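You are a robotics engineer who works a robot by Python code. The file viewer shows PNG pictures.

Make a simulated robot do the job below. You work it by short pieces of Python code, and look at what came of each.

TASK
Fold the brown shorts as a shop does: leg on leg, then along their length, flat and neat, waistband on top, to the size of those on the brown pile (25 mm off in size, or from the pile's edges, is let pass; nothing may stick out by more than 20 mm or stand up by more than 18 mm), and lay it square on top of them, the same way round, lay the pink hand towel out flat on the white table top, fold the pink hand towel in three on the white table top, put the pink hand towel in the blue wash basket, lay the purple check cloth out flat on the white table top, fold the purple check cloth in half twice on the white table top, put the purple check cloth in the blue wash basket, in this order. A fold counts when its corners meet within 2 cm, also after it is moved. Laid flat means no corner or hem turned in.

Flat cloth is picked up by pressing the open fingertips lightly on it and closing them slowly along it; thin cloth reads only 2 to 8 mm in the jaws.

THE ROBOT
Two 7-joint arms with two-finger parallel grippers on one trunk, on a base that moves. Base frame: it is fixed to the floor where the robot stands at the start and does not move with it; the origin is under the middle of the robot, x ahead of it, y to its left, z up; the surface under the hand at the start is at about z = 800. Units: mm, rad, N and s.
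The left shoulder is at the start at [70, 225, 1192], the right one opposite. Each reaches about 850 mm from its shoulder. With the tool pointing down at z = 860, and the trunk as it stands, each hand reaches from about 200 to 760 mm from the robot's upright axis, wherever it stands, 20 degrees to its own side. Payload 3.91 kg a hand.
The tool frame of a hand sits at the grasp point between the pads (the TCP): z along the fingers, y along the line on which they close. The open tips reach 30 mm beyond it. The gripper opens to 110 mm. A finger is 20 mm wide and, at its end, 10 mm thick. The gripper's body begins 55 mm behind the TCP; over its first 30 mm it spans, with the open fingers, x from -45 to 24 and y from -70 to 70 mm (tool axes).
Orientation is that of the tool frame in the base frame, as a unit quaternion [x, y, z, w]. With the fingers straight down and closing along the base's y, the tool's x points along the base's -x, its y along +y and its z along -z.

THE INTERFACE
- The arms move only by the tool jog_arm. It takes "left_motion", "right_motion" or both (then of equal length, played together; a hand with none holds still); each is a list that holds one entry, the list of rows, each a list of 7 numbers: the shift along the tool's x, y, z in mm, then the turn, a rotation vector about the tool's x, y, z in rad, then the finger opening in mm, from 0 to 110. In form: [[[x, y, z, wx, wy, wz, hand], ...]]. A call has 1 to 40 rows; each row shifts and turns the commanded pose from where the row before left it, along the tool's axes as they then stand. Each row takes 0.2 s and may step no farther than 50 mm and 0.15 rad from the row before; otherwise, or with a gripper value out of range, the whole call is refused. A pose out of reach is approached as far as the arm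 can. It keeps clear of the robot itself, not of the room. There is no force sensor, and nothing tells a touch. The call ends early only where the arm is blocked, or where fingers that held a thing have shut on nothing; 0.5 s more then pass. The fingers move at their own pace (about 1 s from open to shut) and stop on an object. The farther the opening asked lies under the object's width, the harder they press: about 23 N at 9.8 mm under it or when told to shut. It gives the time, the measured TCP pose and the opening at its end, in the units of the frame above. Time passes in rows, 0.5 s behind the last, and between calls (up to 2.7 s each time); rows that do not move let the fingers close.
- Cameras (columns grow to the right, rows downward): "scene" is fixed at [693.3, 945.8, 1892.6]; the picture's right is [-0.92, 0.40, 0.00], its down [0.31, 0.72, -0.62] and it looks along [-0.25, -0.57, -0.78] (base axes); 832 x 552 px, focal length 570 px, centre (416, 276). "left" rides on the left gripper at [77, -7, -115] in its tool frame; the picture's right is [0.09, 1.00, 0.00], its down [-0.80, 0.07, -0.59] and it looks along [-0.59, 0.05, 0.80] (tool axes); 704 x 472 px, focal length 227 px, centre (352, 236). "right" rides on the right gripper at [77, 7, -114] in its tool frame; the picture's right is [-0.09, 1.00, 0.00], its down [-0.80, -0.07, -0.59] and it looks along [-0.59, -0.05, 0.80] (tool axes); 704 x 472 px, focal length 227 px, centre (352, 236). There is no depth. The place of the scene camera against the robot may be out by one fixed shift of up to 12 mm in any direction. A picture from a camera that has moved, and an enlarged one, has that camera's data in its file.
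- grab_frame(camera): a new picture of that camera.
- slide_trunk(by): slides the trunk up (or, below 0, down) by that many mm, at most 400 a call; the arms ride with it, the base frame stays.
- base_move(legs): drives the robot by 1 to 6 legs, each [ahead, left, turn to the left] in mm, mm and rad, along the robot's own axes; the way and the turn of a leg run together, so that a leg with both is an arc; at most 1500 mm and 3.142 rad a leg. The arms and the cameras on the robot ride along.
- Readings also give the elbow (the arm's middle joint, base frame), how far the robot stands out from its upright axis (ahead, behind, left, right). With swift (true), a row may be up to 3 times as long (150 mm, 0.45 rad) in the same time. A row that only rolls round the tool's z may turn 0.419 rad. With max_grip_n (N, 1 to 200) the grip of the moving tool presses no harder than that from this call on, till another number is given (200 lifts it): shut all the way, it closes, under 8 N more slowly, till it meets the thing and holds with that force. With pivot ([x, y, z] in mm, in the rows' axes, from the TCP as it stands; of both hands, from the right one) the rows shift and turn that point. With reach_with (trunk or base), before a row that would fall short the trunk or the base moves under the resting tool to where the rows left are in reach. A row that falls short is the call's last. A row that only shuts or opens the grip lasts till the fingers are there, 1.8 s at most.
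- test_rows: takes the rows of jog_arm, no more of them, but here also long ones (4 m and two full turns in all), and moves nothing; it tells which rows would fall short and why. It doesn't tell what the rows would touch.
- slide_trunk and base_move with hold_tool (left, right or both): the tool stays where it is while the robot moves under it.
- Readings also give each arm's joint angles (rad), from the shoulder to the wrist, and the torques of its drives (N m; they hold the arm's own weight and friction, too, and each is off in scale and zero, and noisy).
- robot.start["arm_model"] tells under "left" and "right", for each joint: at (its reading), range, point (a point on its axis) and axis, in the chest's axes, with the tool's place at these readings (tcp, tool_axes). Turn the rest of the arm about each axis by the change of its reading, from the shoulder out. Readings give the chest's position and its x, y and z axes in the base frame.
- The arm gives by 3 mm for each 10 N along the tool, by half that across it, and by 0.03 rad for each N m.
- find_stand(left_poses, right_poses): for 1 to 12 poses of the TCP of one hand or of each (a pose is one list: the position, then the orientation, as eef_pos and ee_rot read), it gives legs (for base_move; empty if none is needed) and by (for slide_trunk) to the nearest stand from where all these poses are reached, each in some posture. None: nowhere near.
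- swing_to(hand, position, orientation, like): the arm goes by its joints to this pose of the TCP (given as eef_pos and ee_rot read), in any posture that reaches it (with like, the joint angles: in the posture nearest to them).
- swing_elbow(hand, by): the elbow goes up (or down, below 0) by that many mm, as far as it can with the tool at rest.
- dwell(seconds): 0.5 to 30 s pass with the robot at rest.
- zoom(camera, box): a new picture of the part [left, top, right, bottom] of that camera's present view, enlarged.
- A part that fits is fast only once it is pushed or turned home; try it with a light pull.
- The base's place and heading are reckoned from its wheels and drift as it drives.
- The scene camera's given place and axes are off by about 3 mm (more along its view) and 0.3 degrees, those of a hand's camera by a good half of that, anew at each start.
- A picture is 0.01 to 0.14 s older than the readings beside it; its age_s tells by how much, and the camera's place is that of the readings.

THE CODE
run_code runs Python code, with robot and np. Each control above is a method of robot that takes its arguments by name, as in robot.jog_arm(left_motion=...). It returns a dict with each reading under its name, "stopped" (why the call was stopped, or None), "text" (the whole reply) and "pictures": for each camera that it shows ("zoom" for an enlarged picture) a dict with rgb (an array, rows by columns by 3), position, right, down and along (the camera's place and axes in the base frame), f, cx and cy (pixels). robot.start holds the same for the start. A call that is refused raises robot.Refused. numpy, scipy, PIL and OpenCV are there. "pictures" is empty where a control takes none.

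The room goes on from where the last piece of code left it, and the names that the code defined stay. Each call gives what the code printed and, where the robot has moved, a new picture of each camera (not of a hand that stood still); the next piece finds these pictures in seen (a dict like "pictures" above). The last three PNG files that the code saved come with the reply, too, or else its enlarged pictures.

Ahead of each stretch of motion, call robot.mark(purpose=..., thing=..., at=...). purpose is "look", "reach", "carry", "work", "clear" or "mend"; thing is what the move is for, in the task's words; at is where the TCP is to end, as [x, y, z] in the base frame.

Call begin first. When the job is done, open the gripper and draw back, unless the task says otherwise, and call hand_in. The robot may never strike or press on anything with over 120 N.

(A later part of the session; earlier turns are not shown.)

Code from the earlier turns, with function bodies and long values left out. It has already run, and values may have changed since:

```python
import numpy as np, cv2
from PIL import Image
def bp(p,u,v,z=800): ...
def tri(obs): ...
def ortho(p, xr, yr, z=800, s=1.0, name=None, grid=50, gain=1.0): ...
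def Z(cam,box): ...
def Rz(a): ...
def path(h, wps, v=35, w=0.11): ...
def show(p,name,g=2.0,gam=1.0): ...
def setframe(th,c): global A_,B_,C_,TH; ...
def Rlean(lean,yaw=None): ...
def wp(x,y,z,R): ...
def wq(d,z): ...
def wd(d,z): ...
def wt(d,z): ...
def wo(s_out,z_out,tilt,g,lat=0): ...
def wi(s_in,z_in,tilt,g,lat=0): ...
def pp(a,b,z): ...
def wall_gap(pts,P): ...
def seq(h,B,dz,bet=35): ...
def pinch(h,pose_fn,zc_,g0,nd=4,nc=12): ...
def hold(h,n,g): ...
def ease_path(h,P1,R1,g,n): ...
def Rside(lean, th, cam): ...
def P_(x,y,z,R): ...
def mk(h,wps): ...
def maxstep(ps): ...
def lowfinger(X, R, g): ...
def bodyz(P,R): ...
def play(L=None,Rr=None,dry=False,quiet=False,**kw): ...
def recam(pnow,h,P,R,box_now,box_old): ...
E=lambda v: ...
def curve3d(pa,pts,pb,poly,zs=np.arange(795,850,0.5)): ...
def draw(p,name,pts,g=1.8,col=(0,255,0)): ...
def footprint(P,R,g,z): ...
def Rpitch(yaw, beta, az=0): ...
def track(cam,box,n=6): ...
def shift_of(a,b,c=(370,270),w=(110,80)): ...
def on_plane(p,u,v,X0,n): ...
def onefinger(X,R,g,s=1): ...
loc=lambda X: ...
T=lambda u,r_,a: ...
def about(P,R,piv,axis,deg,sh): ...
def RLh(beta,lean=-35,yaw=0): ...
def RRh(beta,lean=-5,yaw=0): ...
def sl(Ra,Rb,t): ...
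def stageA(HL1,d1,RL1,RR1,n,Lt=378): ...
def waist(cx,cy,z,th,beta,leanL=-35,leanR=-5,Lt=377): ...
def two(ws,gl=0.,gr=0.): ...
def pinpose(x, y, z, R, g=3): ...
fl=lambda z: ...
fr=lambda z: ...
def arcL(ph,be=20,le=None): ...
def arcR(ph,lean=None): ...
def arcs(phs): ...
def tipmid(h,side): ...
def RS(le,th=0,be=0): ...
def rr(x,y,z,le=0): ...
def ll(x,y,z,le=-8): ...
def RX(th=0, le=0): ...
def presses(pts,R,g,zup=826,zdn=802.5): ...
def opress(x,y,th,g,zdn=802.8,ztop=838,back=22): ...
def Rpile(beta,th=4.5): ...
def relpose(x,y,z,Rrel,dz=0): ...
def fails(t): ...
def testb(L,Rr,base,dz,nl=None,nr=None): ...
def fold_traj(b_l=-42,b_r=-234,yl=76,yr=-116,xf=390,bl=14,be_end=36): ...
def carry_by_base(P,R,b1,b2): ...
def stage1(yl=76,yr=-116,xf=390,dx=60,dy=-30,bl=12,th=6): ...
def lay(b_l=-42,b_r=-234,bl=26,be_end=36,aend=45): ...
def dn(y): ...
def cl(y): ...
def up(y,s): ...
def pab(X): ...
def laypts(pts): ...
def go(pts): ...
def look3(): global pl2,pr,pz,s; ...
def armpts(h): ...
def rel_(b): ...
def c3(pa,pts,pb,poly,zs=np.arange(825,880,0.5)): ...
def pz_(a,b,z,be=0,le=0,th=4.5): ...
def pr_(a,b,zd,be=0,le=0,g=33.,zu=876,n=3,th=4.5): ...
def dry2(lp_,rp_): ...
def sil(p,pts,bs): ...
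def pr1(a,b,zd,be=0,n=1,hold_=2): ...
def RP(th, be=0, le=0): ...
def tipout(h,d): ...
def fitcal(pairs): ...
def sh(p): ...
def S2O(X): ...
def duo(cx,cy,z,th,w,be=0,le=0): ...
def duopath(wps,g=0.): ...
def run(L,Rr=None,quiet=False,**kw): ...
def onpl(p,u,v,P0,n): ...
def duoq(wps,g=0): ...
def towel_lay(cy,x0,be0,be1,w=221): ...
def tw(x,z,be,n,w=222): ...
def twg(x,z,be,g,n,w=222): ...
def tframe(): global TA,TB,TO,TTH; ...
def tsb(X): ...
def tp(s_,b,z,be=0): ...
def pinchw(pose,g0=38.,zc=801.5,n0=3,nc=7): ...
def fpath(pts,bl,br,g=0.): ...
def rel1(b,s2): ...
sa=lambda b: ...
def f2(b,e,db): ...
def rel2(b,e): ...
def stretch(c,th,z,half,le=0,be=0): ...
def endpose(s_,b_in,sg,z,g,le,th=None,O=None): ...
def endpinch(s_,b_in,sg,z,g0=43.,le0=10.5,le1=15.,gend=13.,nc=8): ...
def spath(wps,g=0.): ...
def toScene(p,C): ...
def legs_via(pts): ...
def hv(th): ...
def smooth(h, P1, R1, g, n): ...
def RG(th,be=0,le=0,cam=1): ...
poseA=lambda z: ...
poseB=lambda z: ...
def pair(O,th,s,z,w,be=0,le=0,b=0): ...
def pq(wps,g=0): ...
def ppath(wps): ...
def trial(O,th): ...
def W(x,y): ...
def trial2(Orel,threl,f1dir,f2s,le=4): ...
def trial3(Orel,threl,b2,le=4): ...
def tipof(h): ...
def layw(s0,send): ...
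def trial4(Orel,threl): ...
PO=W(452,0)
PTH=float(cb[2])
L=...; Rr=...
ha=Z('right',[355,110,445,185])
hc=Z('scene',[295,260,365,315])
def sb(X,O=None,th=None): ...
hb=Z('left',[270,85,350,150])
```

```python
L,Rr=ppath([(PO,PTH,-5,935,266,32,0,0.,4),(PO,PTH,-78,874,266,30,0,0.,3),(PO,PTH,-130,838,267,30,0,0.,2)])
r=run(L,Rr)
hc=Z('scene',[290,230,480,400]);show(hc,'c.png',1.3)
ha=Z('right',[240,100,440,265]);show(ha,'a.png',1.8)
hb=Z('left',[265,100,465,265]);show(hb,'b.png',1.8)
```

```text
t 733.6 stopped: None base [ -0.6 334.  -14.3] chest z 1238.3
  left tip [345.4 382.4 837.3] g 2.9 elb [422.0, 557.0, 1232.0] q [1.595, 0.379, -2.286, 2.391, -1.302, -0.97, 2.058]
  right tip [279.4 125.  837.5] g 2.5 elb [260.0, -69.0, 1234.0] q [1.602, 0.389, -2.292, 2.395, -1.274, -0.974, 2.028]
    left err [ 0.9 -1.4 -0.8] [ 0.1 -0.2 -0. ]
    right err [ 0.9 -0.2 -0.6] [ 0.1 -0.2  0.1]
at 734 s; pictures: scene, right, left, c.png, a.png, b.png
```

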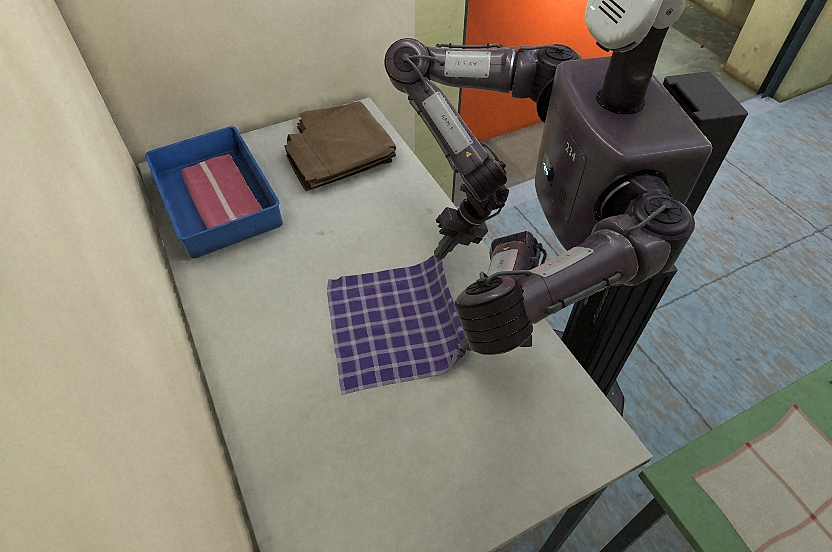

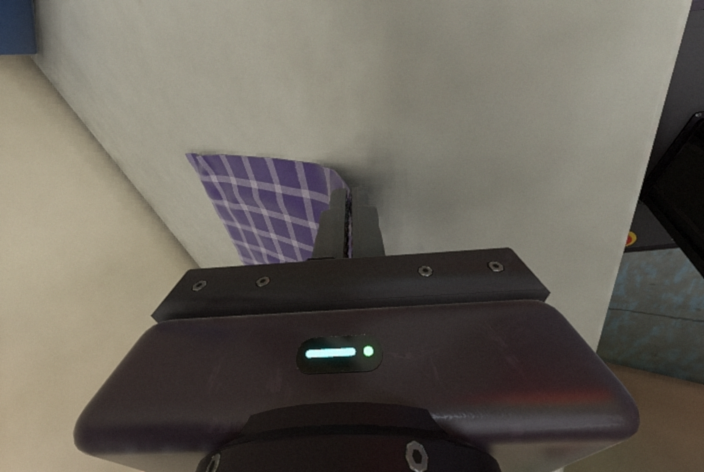

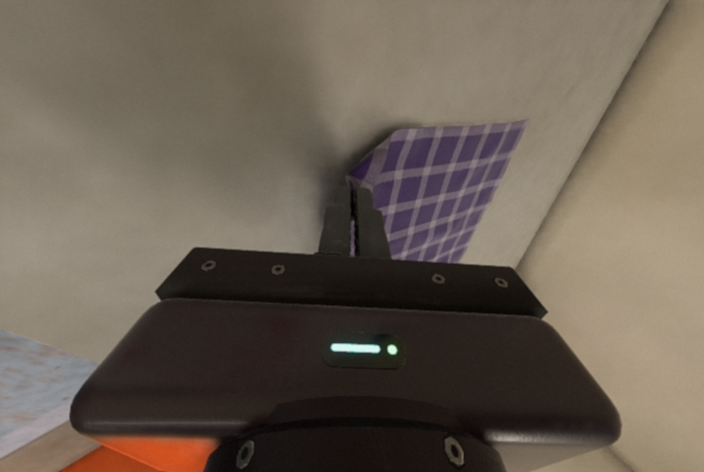

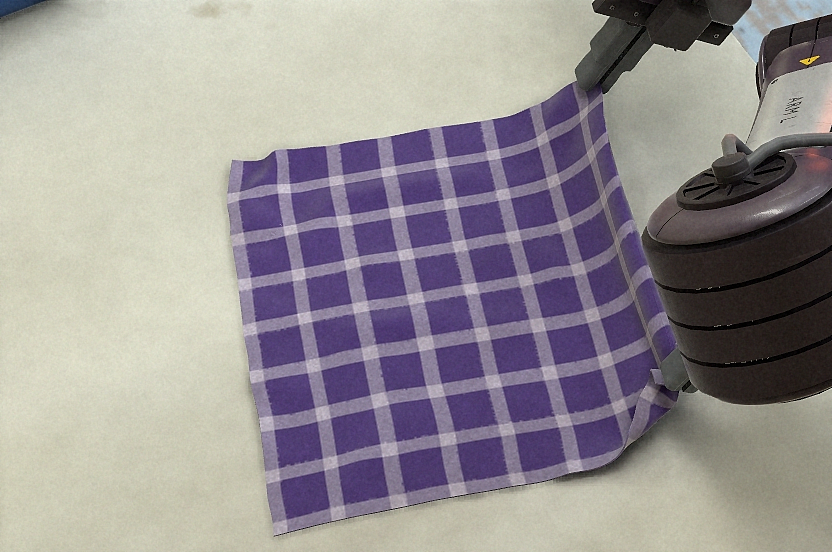

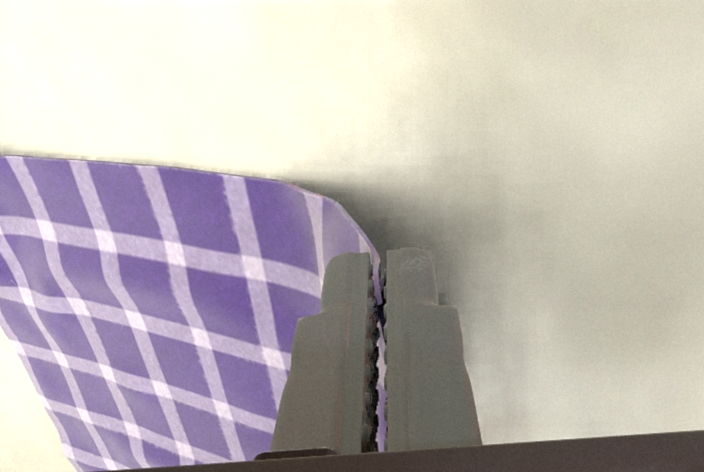

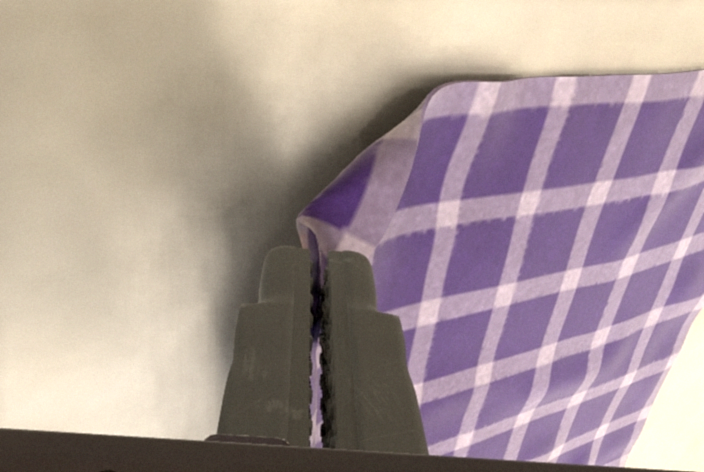

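```python
hc=Z('scene',[425,325,485,385]);show(hc,'c.png',1.7)
hb=Z('left',[325,120,425,220]);show(hb,'b.png',2.0)
ha=Z('right',[170,135,260,205]);show(ha,'a.png',1.6)
```

```text
at 734 s; pictures: c.png, b.png, a.png
```

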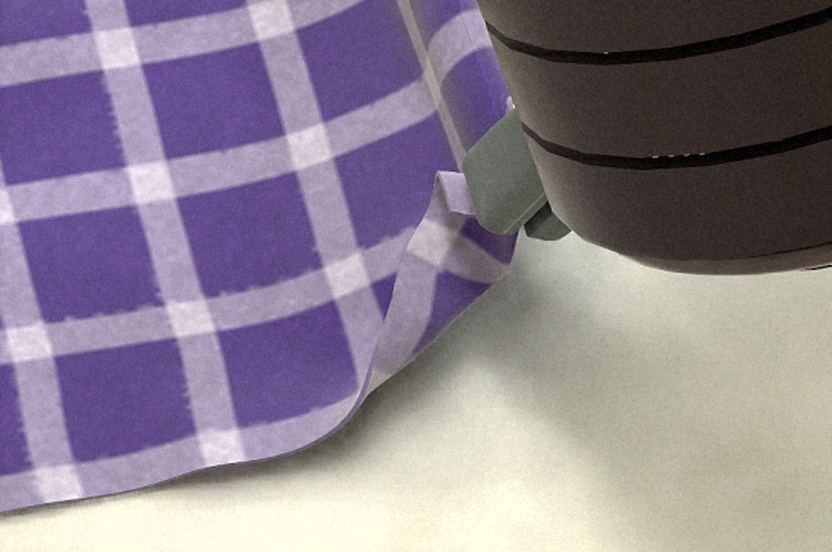

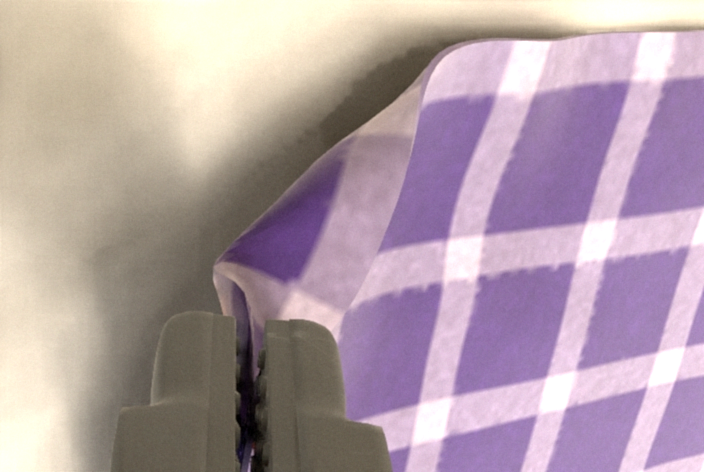

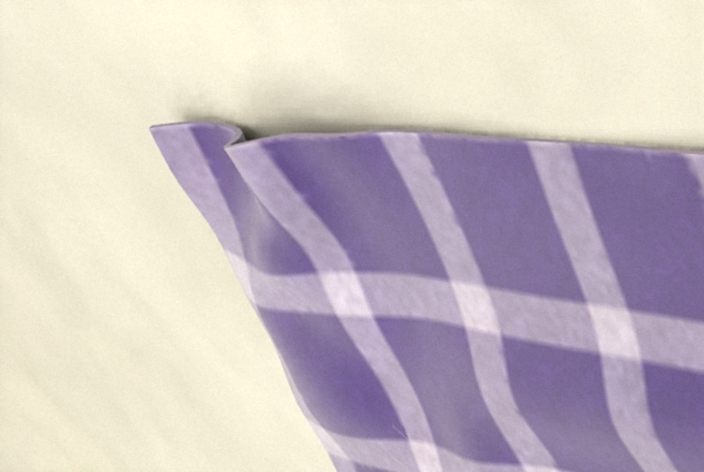

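```python
L,Rr=ppath([(PO,PTH,-146,818,267,30,0,0.,2),(PO,PTH,-152,809,268,29,0,0.,1),(PO,PTH,-150,814,268,29,0,30.,2),(PO,PTH,-148,824,268,28,0,56.,2),(PO,PTH,-148,826,268,27,0,56.,1),(PO,PTH,-146,850,268,20,0,56.,2),(PO,PTH,-125,900,275,5,0,45.,3)])
print(fails(play(L,Rr,dry=True)))
robot.mark(purpose='clear',thing='purple check cloth',at=[316,253,930])
r=run(L,Rr)
hc=Z('scene',[310,240,500,410]);show(hc,'c.png',1.3)
```

```text
{}
t 737.0 stopped: None base [ -0.6 334.  -14.3] chest z 1239.3
  left tip [351.5 385.  899.6] g 45.0 elb [394.0, 647.0, 1303.0] q [1.873, 0.686, -2.08, 2.367, -1.19, -0.147, 1.609]
  right tip [282.9 119.2 899.4] g 45.4 elb [193.0, -132.0, 1303.0] q [1.874, 0.689, -2.082, 2.367, -1.185, -0.147, 1.606]
    left err [ 1.2 -1.4 -0.4] [-0.  -0.2 -0.1]
    right err [ 0.6 -0.9 -0.6] [ 0.2 -0.2  0. ]
at 737 s; pictures: scene, right, left, c.png
```

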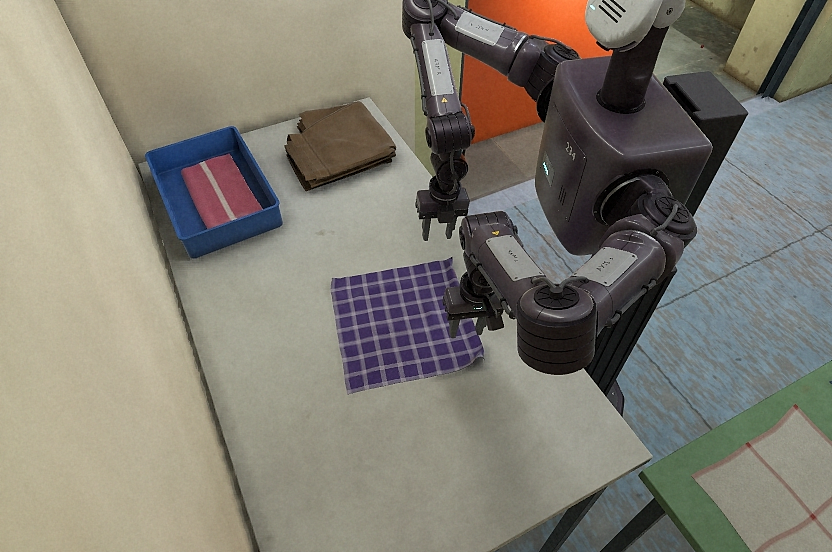

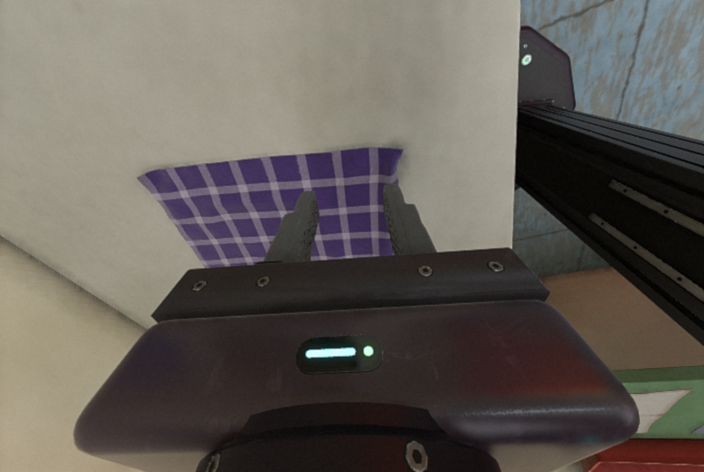

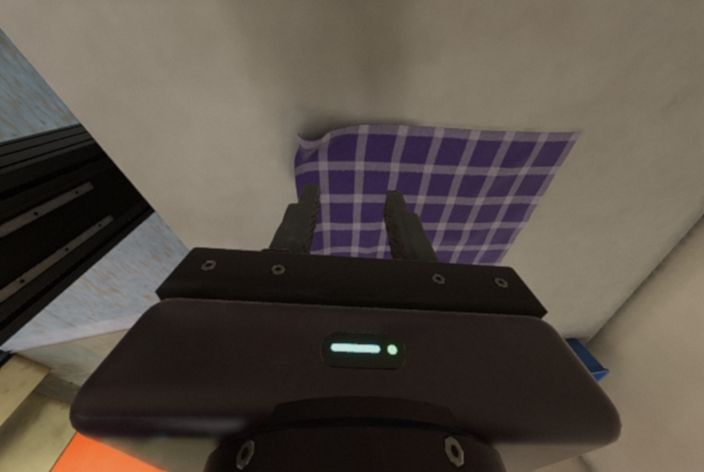

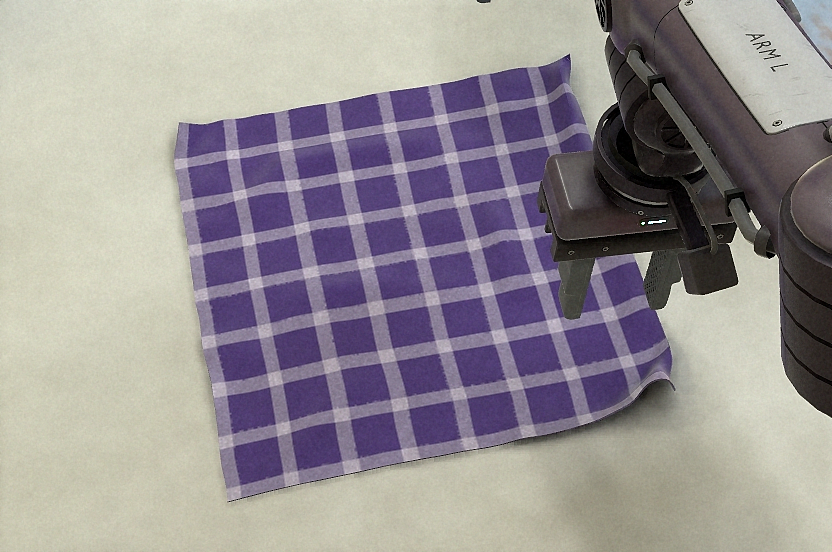

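```python
hc=Z('scene',[445,335,505,390]);show(hc,'c.png',1.6)
hb=Z('left',[280,110,370,185]);show(hb,'b.png',2.0)
ha=Z('right',[345,130,425,195]);show(ha,'a.png',1.8)
```

```text
at 737 s; pictures: c.png, b.png, a.png
```

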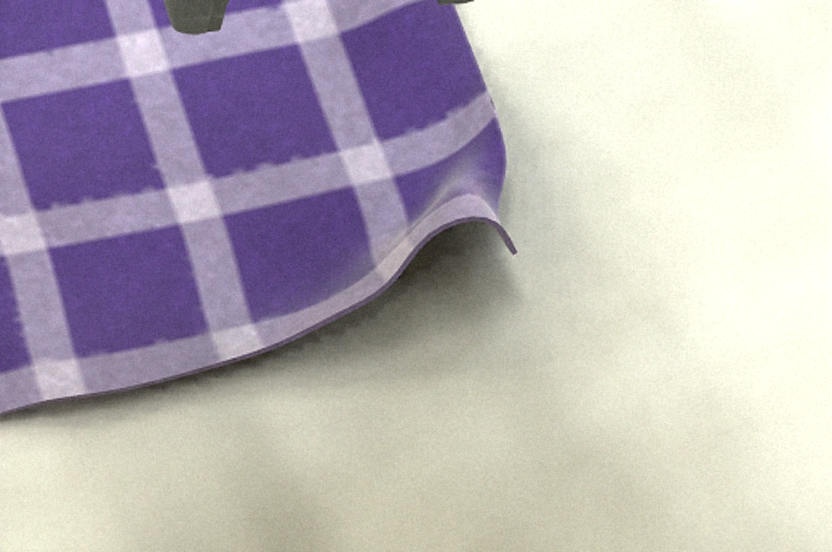

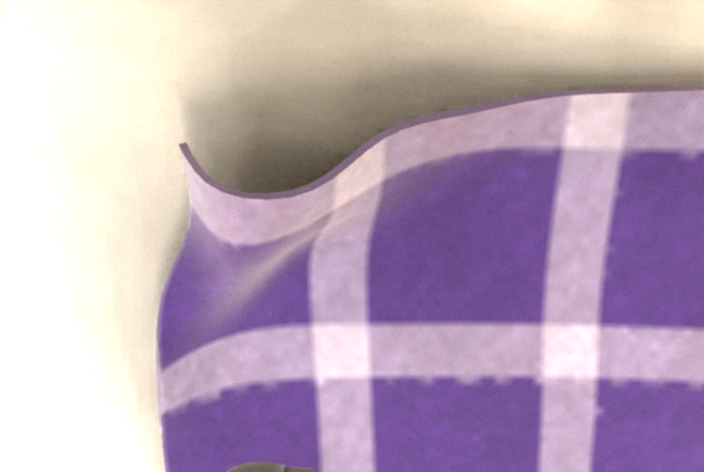

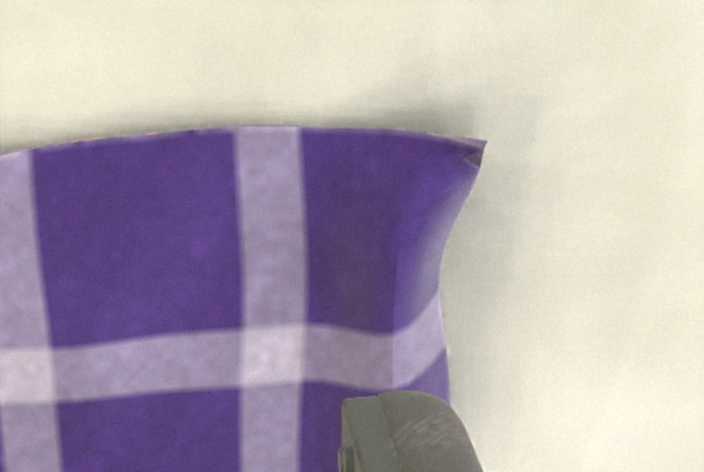

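```python
hcL,hbL,haR=hc,hb,ha
c1=Z('scene',[325,365,385,405]);b1=Z('left',[535,115,595,160])
c2=Z('scene',[315,262,375,305]);a2=Z('right',[125,155,195,205])
c3=Z('scene',[425,245,475,280])
def tile(ps,name,gain=1.6,w=416):
    ims=[cv2.resize(np.clip(p['rgb']*gain,0,255).astype(np.uint8),(w,int(w*p['rgb'].shape[0]/p['rgb'].shape[1])),interpolation=cv2.INTER_AREA) for p in ps]
    Image.fromarray(np.vstack(ims)).save(name)
def stack(ps,name,gain=1.6):
    wmax=max(p['rgb'].shape[1] for p in ps)
    ims=[np.pad(np.clip(p['rgb']*gain,0,255).astype(np.uint8),((0,0),(0,wmax-p['rgb'].shape[1]),(0,0))) for p in ps]
    Image.fromarray(np.vstack(ims)).save(name)
stack([c1,b1],'a.png');stack([c2,a2],'b.png');show(c3,'c.png',1.6)
```

```text
at 737 s; pictures: a.png, b.png, c.png
```

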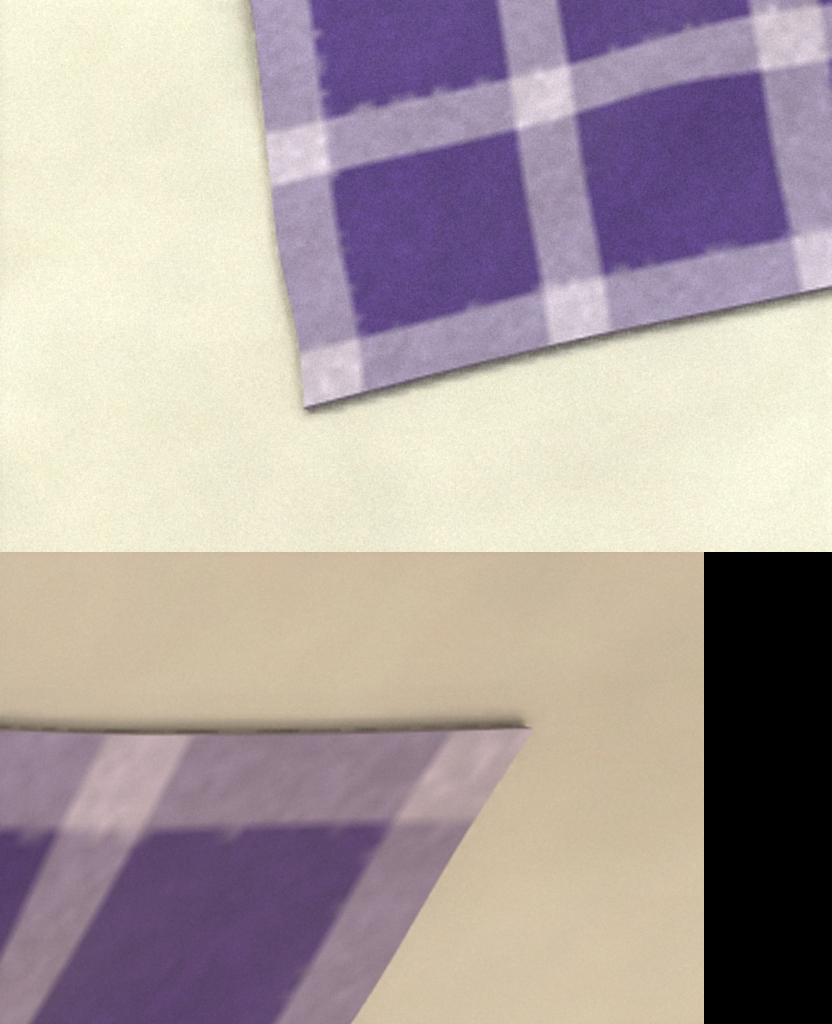

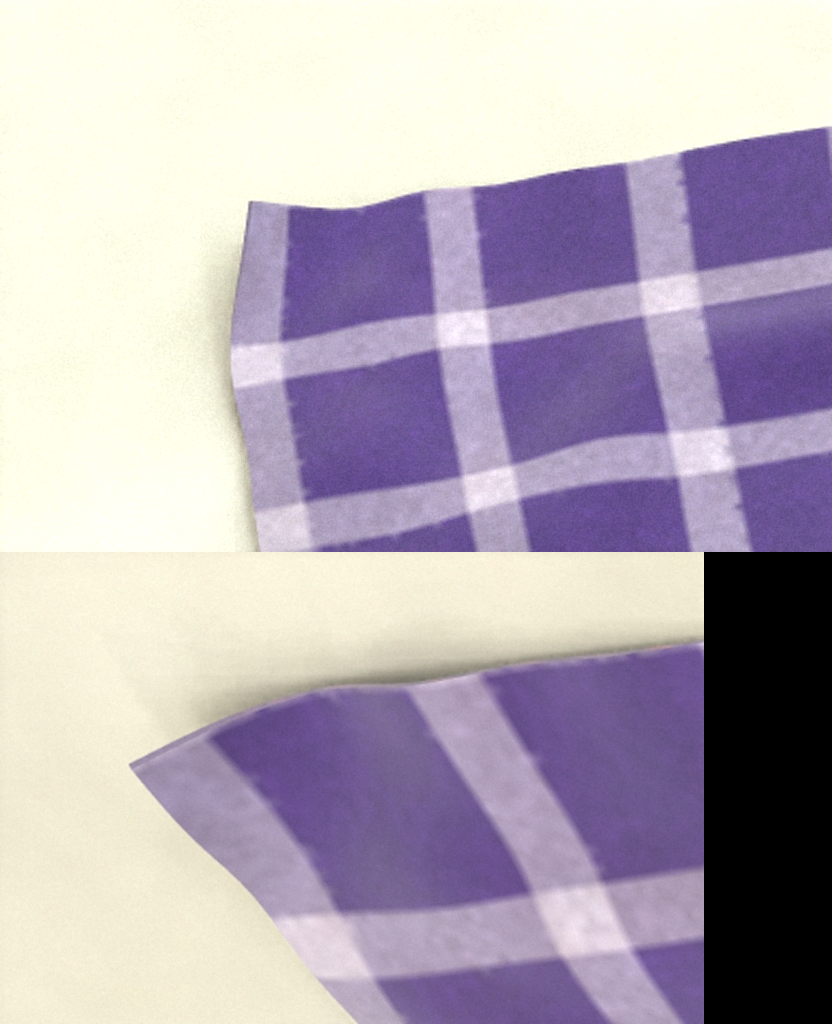

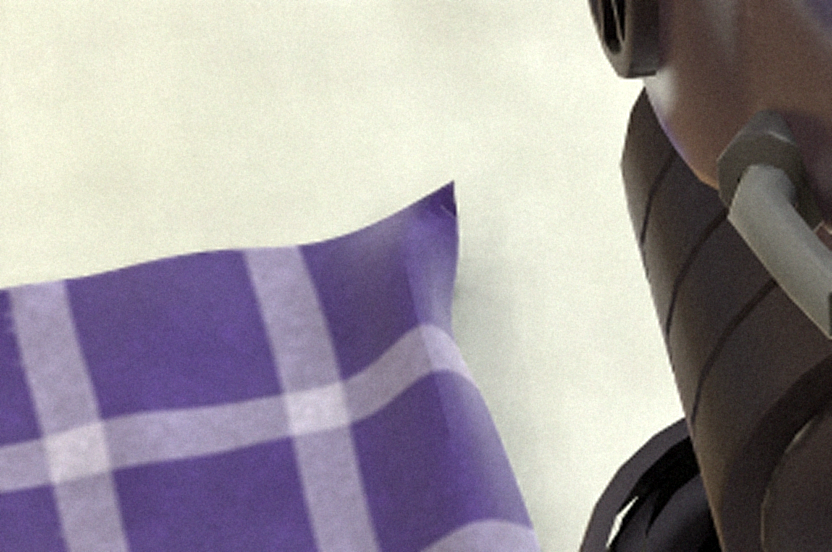

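```python
prs_=[(bp(c1,305,408,802),bp(b1,530,176,802)),(bp(c2,670,293,803),None),(bp(hcL,194,201,802),bp(hbL,570,351,802)),(bp(c2,462,327,803),bp(a2,583,368,803)),(bp(c3,317,409,802),bp(haR,273,355,802))]
fitcal([p for p in prs_ if p[1] is not None])
for nm,o in {'farL':[(sh(c1),305,408),(b1,530,176)],'farR':[(sh(c2),250,202),(a2,130,213)],'nearL':[(sh(hcL),515,253),(hbL,184,144)],'archL':[(sh(hcL),470,218),(hbL,260,196)],'s1L':[(sh(hcL),385,290),(hbL,358,155)],'nearR':[(sh(c3),454,181),(haR,487,141)]}.items():
    X,e=tri(o);print(nm,X.round(1),sb(X).round(1),np.round(e,1))
```

```text
turn -1.38 res [[-0.8, 1.4], [0.5, 4.1], [0.5, -4.0], [-0.3, -1.6]]
farL [611.  362.6 801.7] [133.5 178.9] [0.7 0.7]
farR [536.7  58.7 813.3] [ 136.7 -133.9] [2. 2.]
nearL [315.6 422.3 824.9] [-167.5  163.6] [0.7 0.7]
archL [325.3 416.8 838. ] [-156.7  160.8] [0.3 0.3]
s1L [338.9 411.8 808.4] [-142.3  159.2] [1.8 1.8]
nearR [239.7 121.3 811.2] [-166.6 -146.7] [0.2 0.2]
at 737 s; pictures: none, as the robot has not moved
```

```python
def SP(s,b,z,cam,be=0,le=0,th=None,O=None):
    O=PO if O is None else O;th=PTH if th is None else th
    p=O+s*hv(th)+b*hv(th+90);return P_(p[0],p[1],z,RG(th,be,le,cam))
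g=14.
Lw=[(*SP(-146,108,825,1),g,4),(*SP(-148,112,804,1),g,2),(*SP(-152,140,803.3,1),g,3),(*SP(-157,165,803,1),g,3),(*SP(-157,166,800.6,1),g,1),(*SP(-157,166,800.6,1),g,4),(*SP(-155,168,830,1),g+10,2),(*SP(-120,160,880,1),30,3)]
Rw=[(*SP(-140,-100,825,-1),g,4),(*SP(-142,-104,804,-1),g,2),(*SP(-150,-120,803.3,-1),g,3),(*SP(-158,-136,803,-1),g,3),(*SP(-158,-137,800.6,-1),g,1),(*SP(-158,-137,800.6,-1),g,4),(*SP(-156,-139,830,-1),g+10,2),(*SP(-120,-135,880,-1),30,3)]
robot.mark(purpose='work',thing='purple check cloth',at=[326,420,831])
r=run(path('left',Lw),path('right',Rw))
hc=Z('scene',[310,240,500,410]);show(hc,'c.png',1.3)
hb=Z('left',[250,110,370,215]);show(hb,'b.png',2.0)
ha=Z('right',[345,120,455,215]);show(ha,'a.png',1.8)
```

```text
t 742.2 stopped: None base [ -0.6 334.  -14.3] chest z 1238.8
  left tip [362.1 406.3 880.1] g 31.0 elb [386.0, 675.0, 1269.0] q [1.745, 0.798, -2.019, 2.271, -1.246, -0.112, 1.431]
  right tip [288.5 120.7 880.3] g 29.9 elb [200.0, -131.0, 1283.0] q [1.787, 0.679, -2.056, 2.255, -1.19, -0.086, 1.515]
    left err [ 1.4 -0.7  0.1] [0.1 0.1 0.1]
    right err [ 0.8 -0.6  0.3] [ 0.2 -0.   0. ]
at 742 s; pictures: scene, right, left, c.png, b.png, a.png
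```

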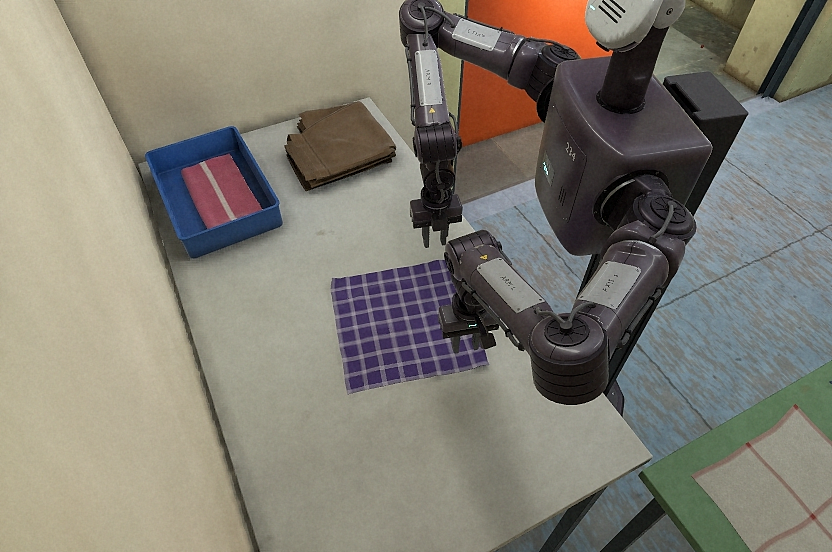

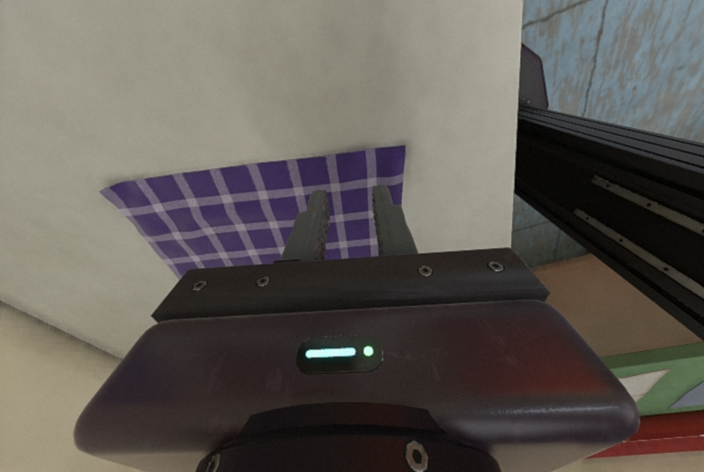

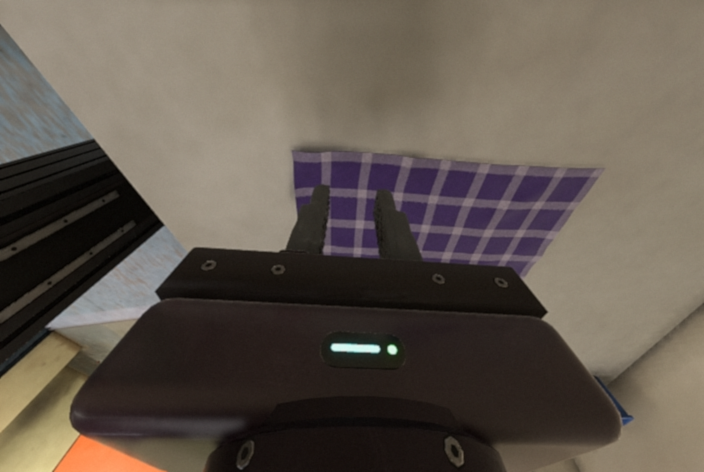

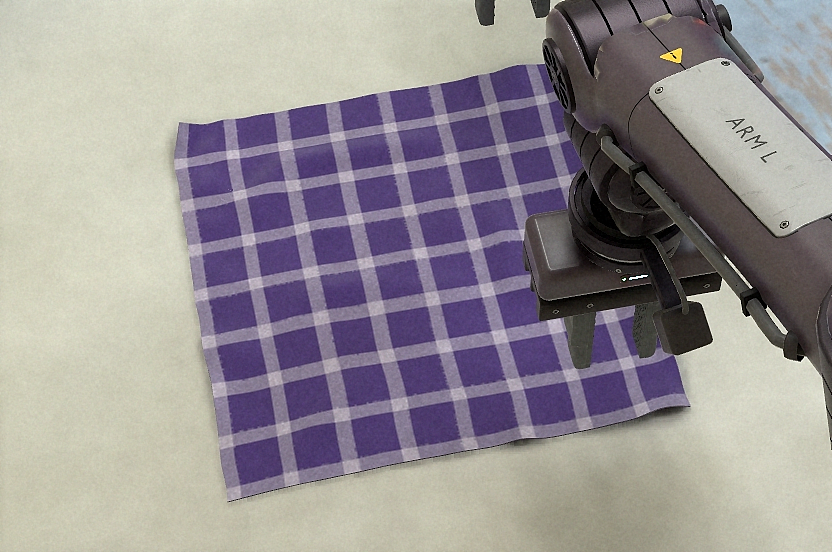

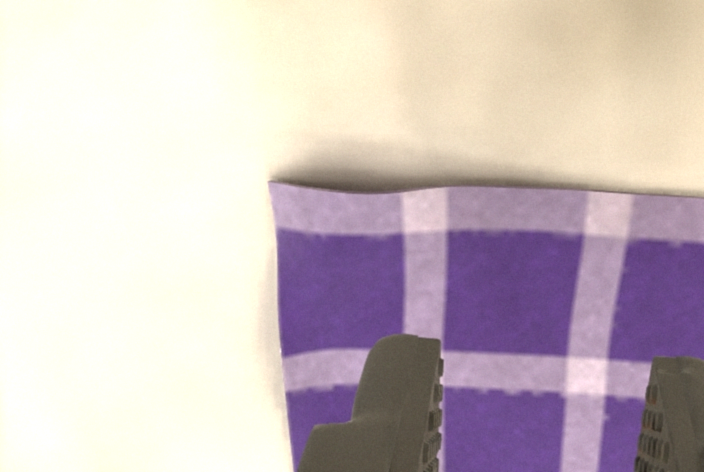

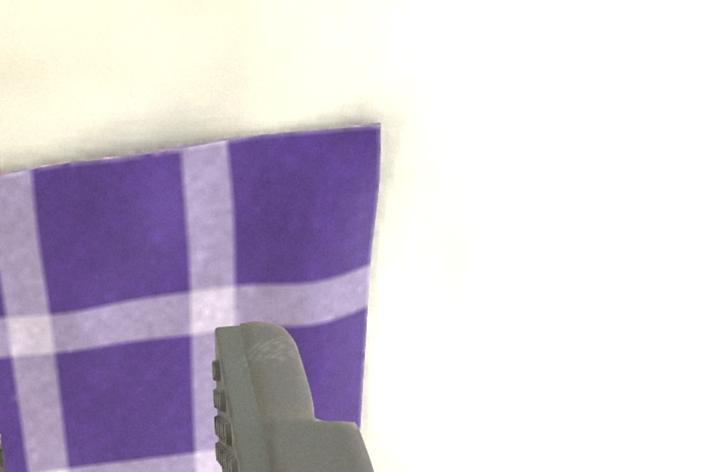

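```python
NL=bp(hb,270,182,804);NR=bp(ha,380,124,803);print(sb(NL),sb(NR),sb(bp(sh(hc),690,407,804)))
pflat_scene=hc;pflatL=seen['left'];pflatR=seen['right']
Lw=[(*SP(60,168,880,1),36,6),(*SP(120,168,868,1),38,3),(*SP(122,168,866,1),38,10)]
Rw=[(*SP(60,-105,850,-1),14,6),(*SP(104,-108,806,-1),14,3),(*SP(122,-125,803.3,-1),14,2),(*SP(123,-126,800.6,-1),14,1),(*SP(123,-126,800.6,-1),14,3),(*SP(123,-126,866,-1),38,4)]
L=path('left',Lw);Rr=path('right',Rw);print(len(L),len(Rr),maxstep(L),maxstep(Rr))
robot.mark(purpose='work',thing='purple check cloth',at=[526,70,831])
r=run(L,Rr)
hc=Z('scene',[310,240,500,410]);show(hc,'c.png',1.3)
```

```text
[-178.34  169.54] [-169.9  -149.95] [-178.28  166.1 ]
19 19 (np.float64(0.0), np.float64(30.0)) (np.float64(0.0), np.float64(30.8))
t 746.6 stopped: None base [ -0.6 334.  -14.3] chest z 1239.8
  left tip [598.6 354.  865.2] g 36.7 elb [421.0, 564.0, 1263.0] q [1.686, 0.41, -2.063, 1.251, -1.173, 0.234, 0.866]
  right tip [526.2  69.3 865.2] g 38.2 elb [276.0, -40.0, 1271.0] q [1.71, 0.284, -2.119, 1.222, -1.129, 0.29, 0.967]
    left err [ 1.5 -0.8 -0.8] [-0.2  0.   0. ]
    right err [ 0.8 -0.4 -0.8] [-0.2  0.  -0.2]
at 747 s; pictures: scene, right, left, c.png
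```

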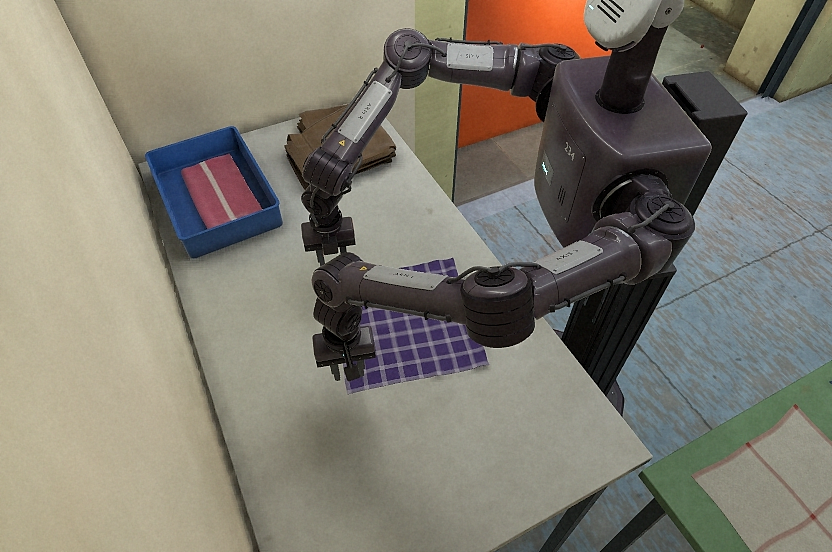

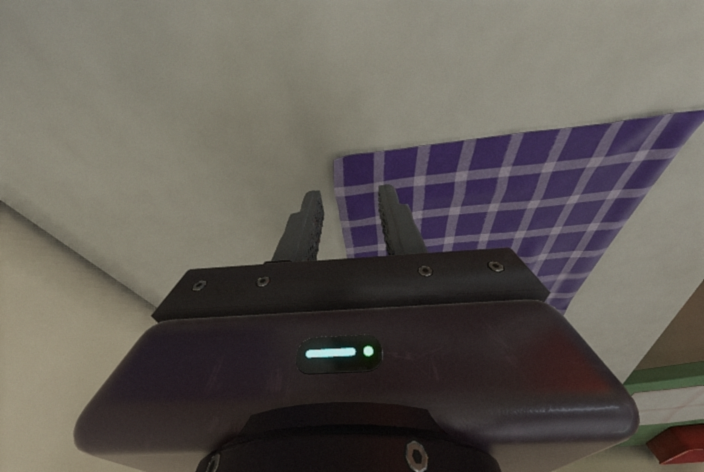

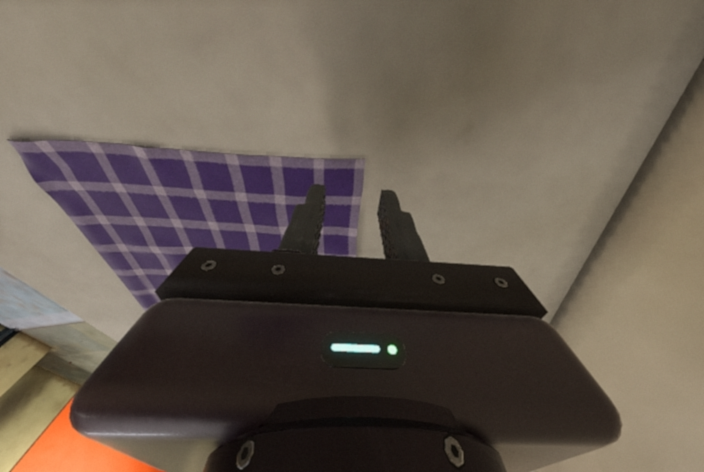

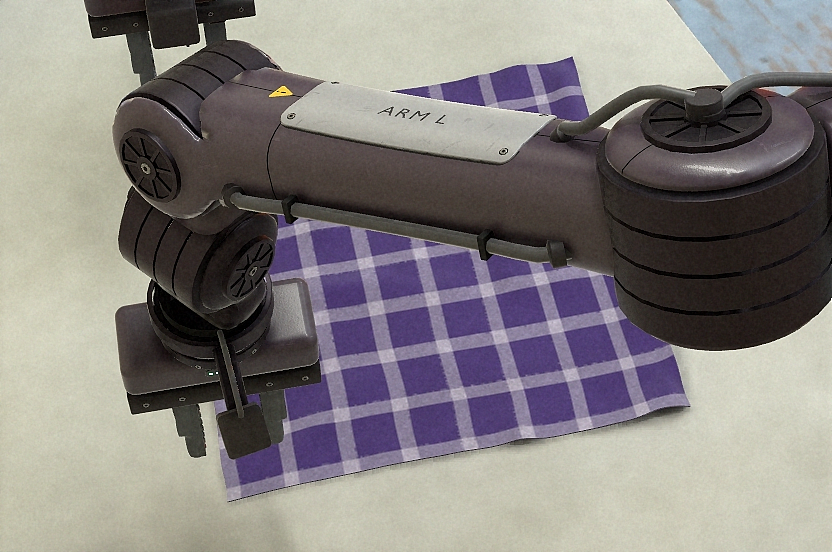

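```python
def orthoF(p,sr,br,z=802,s=2.,gain=1.6,O=None,th=None,grid=50):
    # picture: up=+s, left=+b in the cloth's frame
    O=PO if O is None else O;th=PTH if th is None else th
    q=dict(p);C=Rz(-th);q['position']=C@(np.array(p['position'])-np.r_[O,0])
    for k in('right','down','along'):q[k]=C@np.array(p[k])
    return ortho(q,sr,br,z=z,s=s,gain=gain,grid=grid)
fL=Z('left',[300,135,400,215]);fR=Z('right',[300,130,400,210])
ims=[orthoF(q,(-200,170),(-180,210),s=1.6) for q in (seen['left'],seen['right'])]
Image.fromarray(np.hstack(ims)).save('a.png')
stack([fL,fR],'b.png',1.8)
```

```text
at 747 s; pictures: a.png, b.png
```

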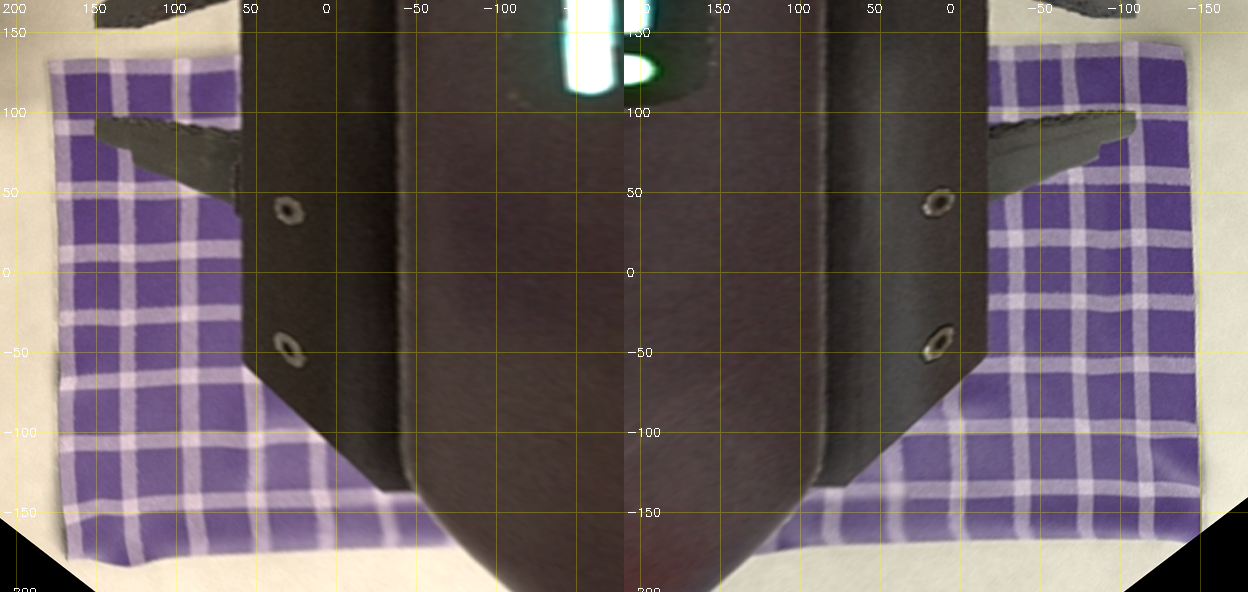

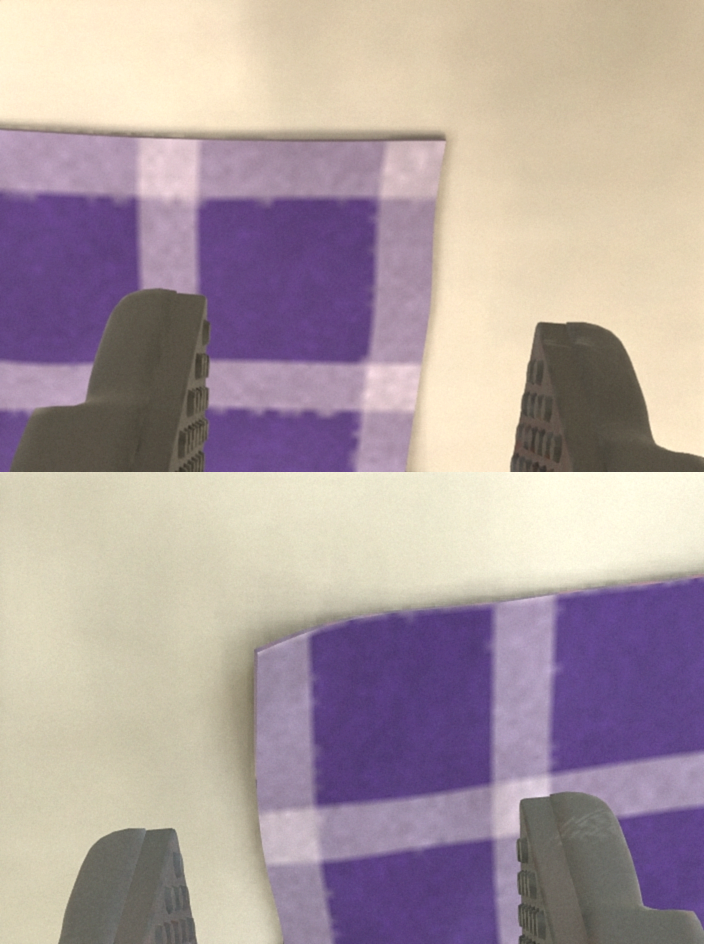

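```python
FL=bp(fL,445,140,802);FR=bp(fR,256,178,804)
PO=(FL+FR+NL+NR)[:2]/4;d=(FL+FR-NL-NR)[:2];e_=(FL+NL-FR-NR)[:2]
PTH=float((np.rad2deg(np.arctan2(d[1],d[0]))+np.rad2deg(np.arctan2(e_[1],e_[0]))-90)/2)
print(PO,PTH,[sb(x).round(1) for x in (FL,FR,NL,NR)])
def pin_pose(s_in,b,zin,g,be,cam,sg,le=0):
    # inner finger's inner face at s_in, its tip at zin; sg=+1: outer finger on the far side
    R=RG(PTH,be,le,cam);y=R[:,1]*np.sign(R[:2,1]@hv(PTH)*sg)
    p=PO+s_in*hv(PTH)+b*hv(PTH+90)
    return P_(*(np.array([p[0],p[1],zin])+y*g/2),R)
def pinpinch(s_in,b,zin,cam,sg,g0=37.,dz=2.8,bemax=8.,nc=7,n0=3,le=0):
    bef=lambda g:-sg*min(bemax,np.rad2deg(np.arcsin(dz/(g+5))))
    w=[(*pin_pose(s_in,b,zin+12,g0,bef(g0),cam,sg,le),g0,n0),(*pin_pose(s_in,b,zin,g0,bef(g0),cam,sg,le),g0,2),(*pin_pose(s_in,b,zin,g0,bef(g0),cam,sg,le),g0-3,1)]
    for g in np.linspace(g0,3,nc+1)[1:]:
        w.append((*pin_pose(s_in,b,zin,g,bef(g),cam,sg,le),float(max(0,g-4.5)),1))
    w.append((*pin_pose(s_in,b,zin+.7,3,bef(3),cam,sg,le),0.,3))
    return w
sL,bL=sb(FL);sR,bR=sb(FR)
L=path('left',pinpinch(sL-25,bL-12,801.2,1,1));Rr=path('right',pinpinch(sR-25,bR+12,801.2,-1,1))
robot.mark(purpose='reach',thing='purple check cloth',at=[553,215,831])
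r=run(L,Rr)
fL=Z('left',[280,135,420,245]);fR=Z('right',[280,135,420,245]);stack([fL,fR],'b.png',1.8)
```

```text
[423.2  241.68] -12.628137409816269 [array([157. , 159.8]), array([ 154.4, -158. ]), array([-155.2,  158.9]), array([-156.2, -160.7])]
t 750.4 stopped: None base [ -0.7 334.  -14.3] chest z 1239.6
  left tip [587.  355.3 801.5] g 3.2 elb [422.0, 521.0, 1217.0] q [1.529, 0.265, -2.103, 0.965, -1.189, 0.358, 0.78]
  right tip [521.3  70.  801.1] g 1.8 elb [295.0, 4.0, 1220.0] q [1.545, 0.124, -2.199, 0.888, -1.136, 0.457, 0.801]
    left err [ 1.2 -1.6 -0.2] [ 0.1 -0.   0.1]
    right err [ 2.3 -0.5 -0.6] [-0.1 -0.2  0.1]
at 750 s; pictures: scene, right, left, b.png
```

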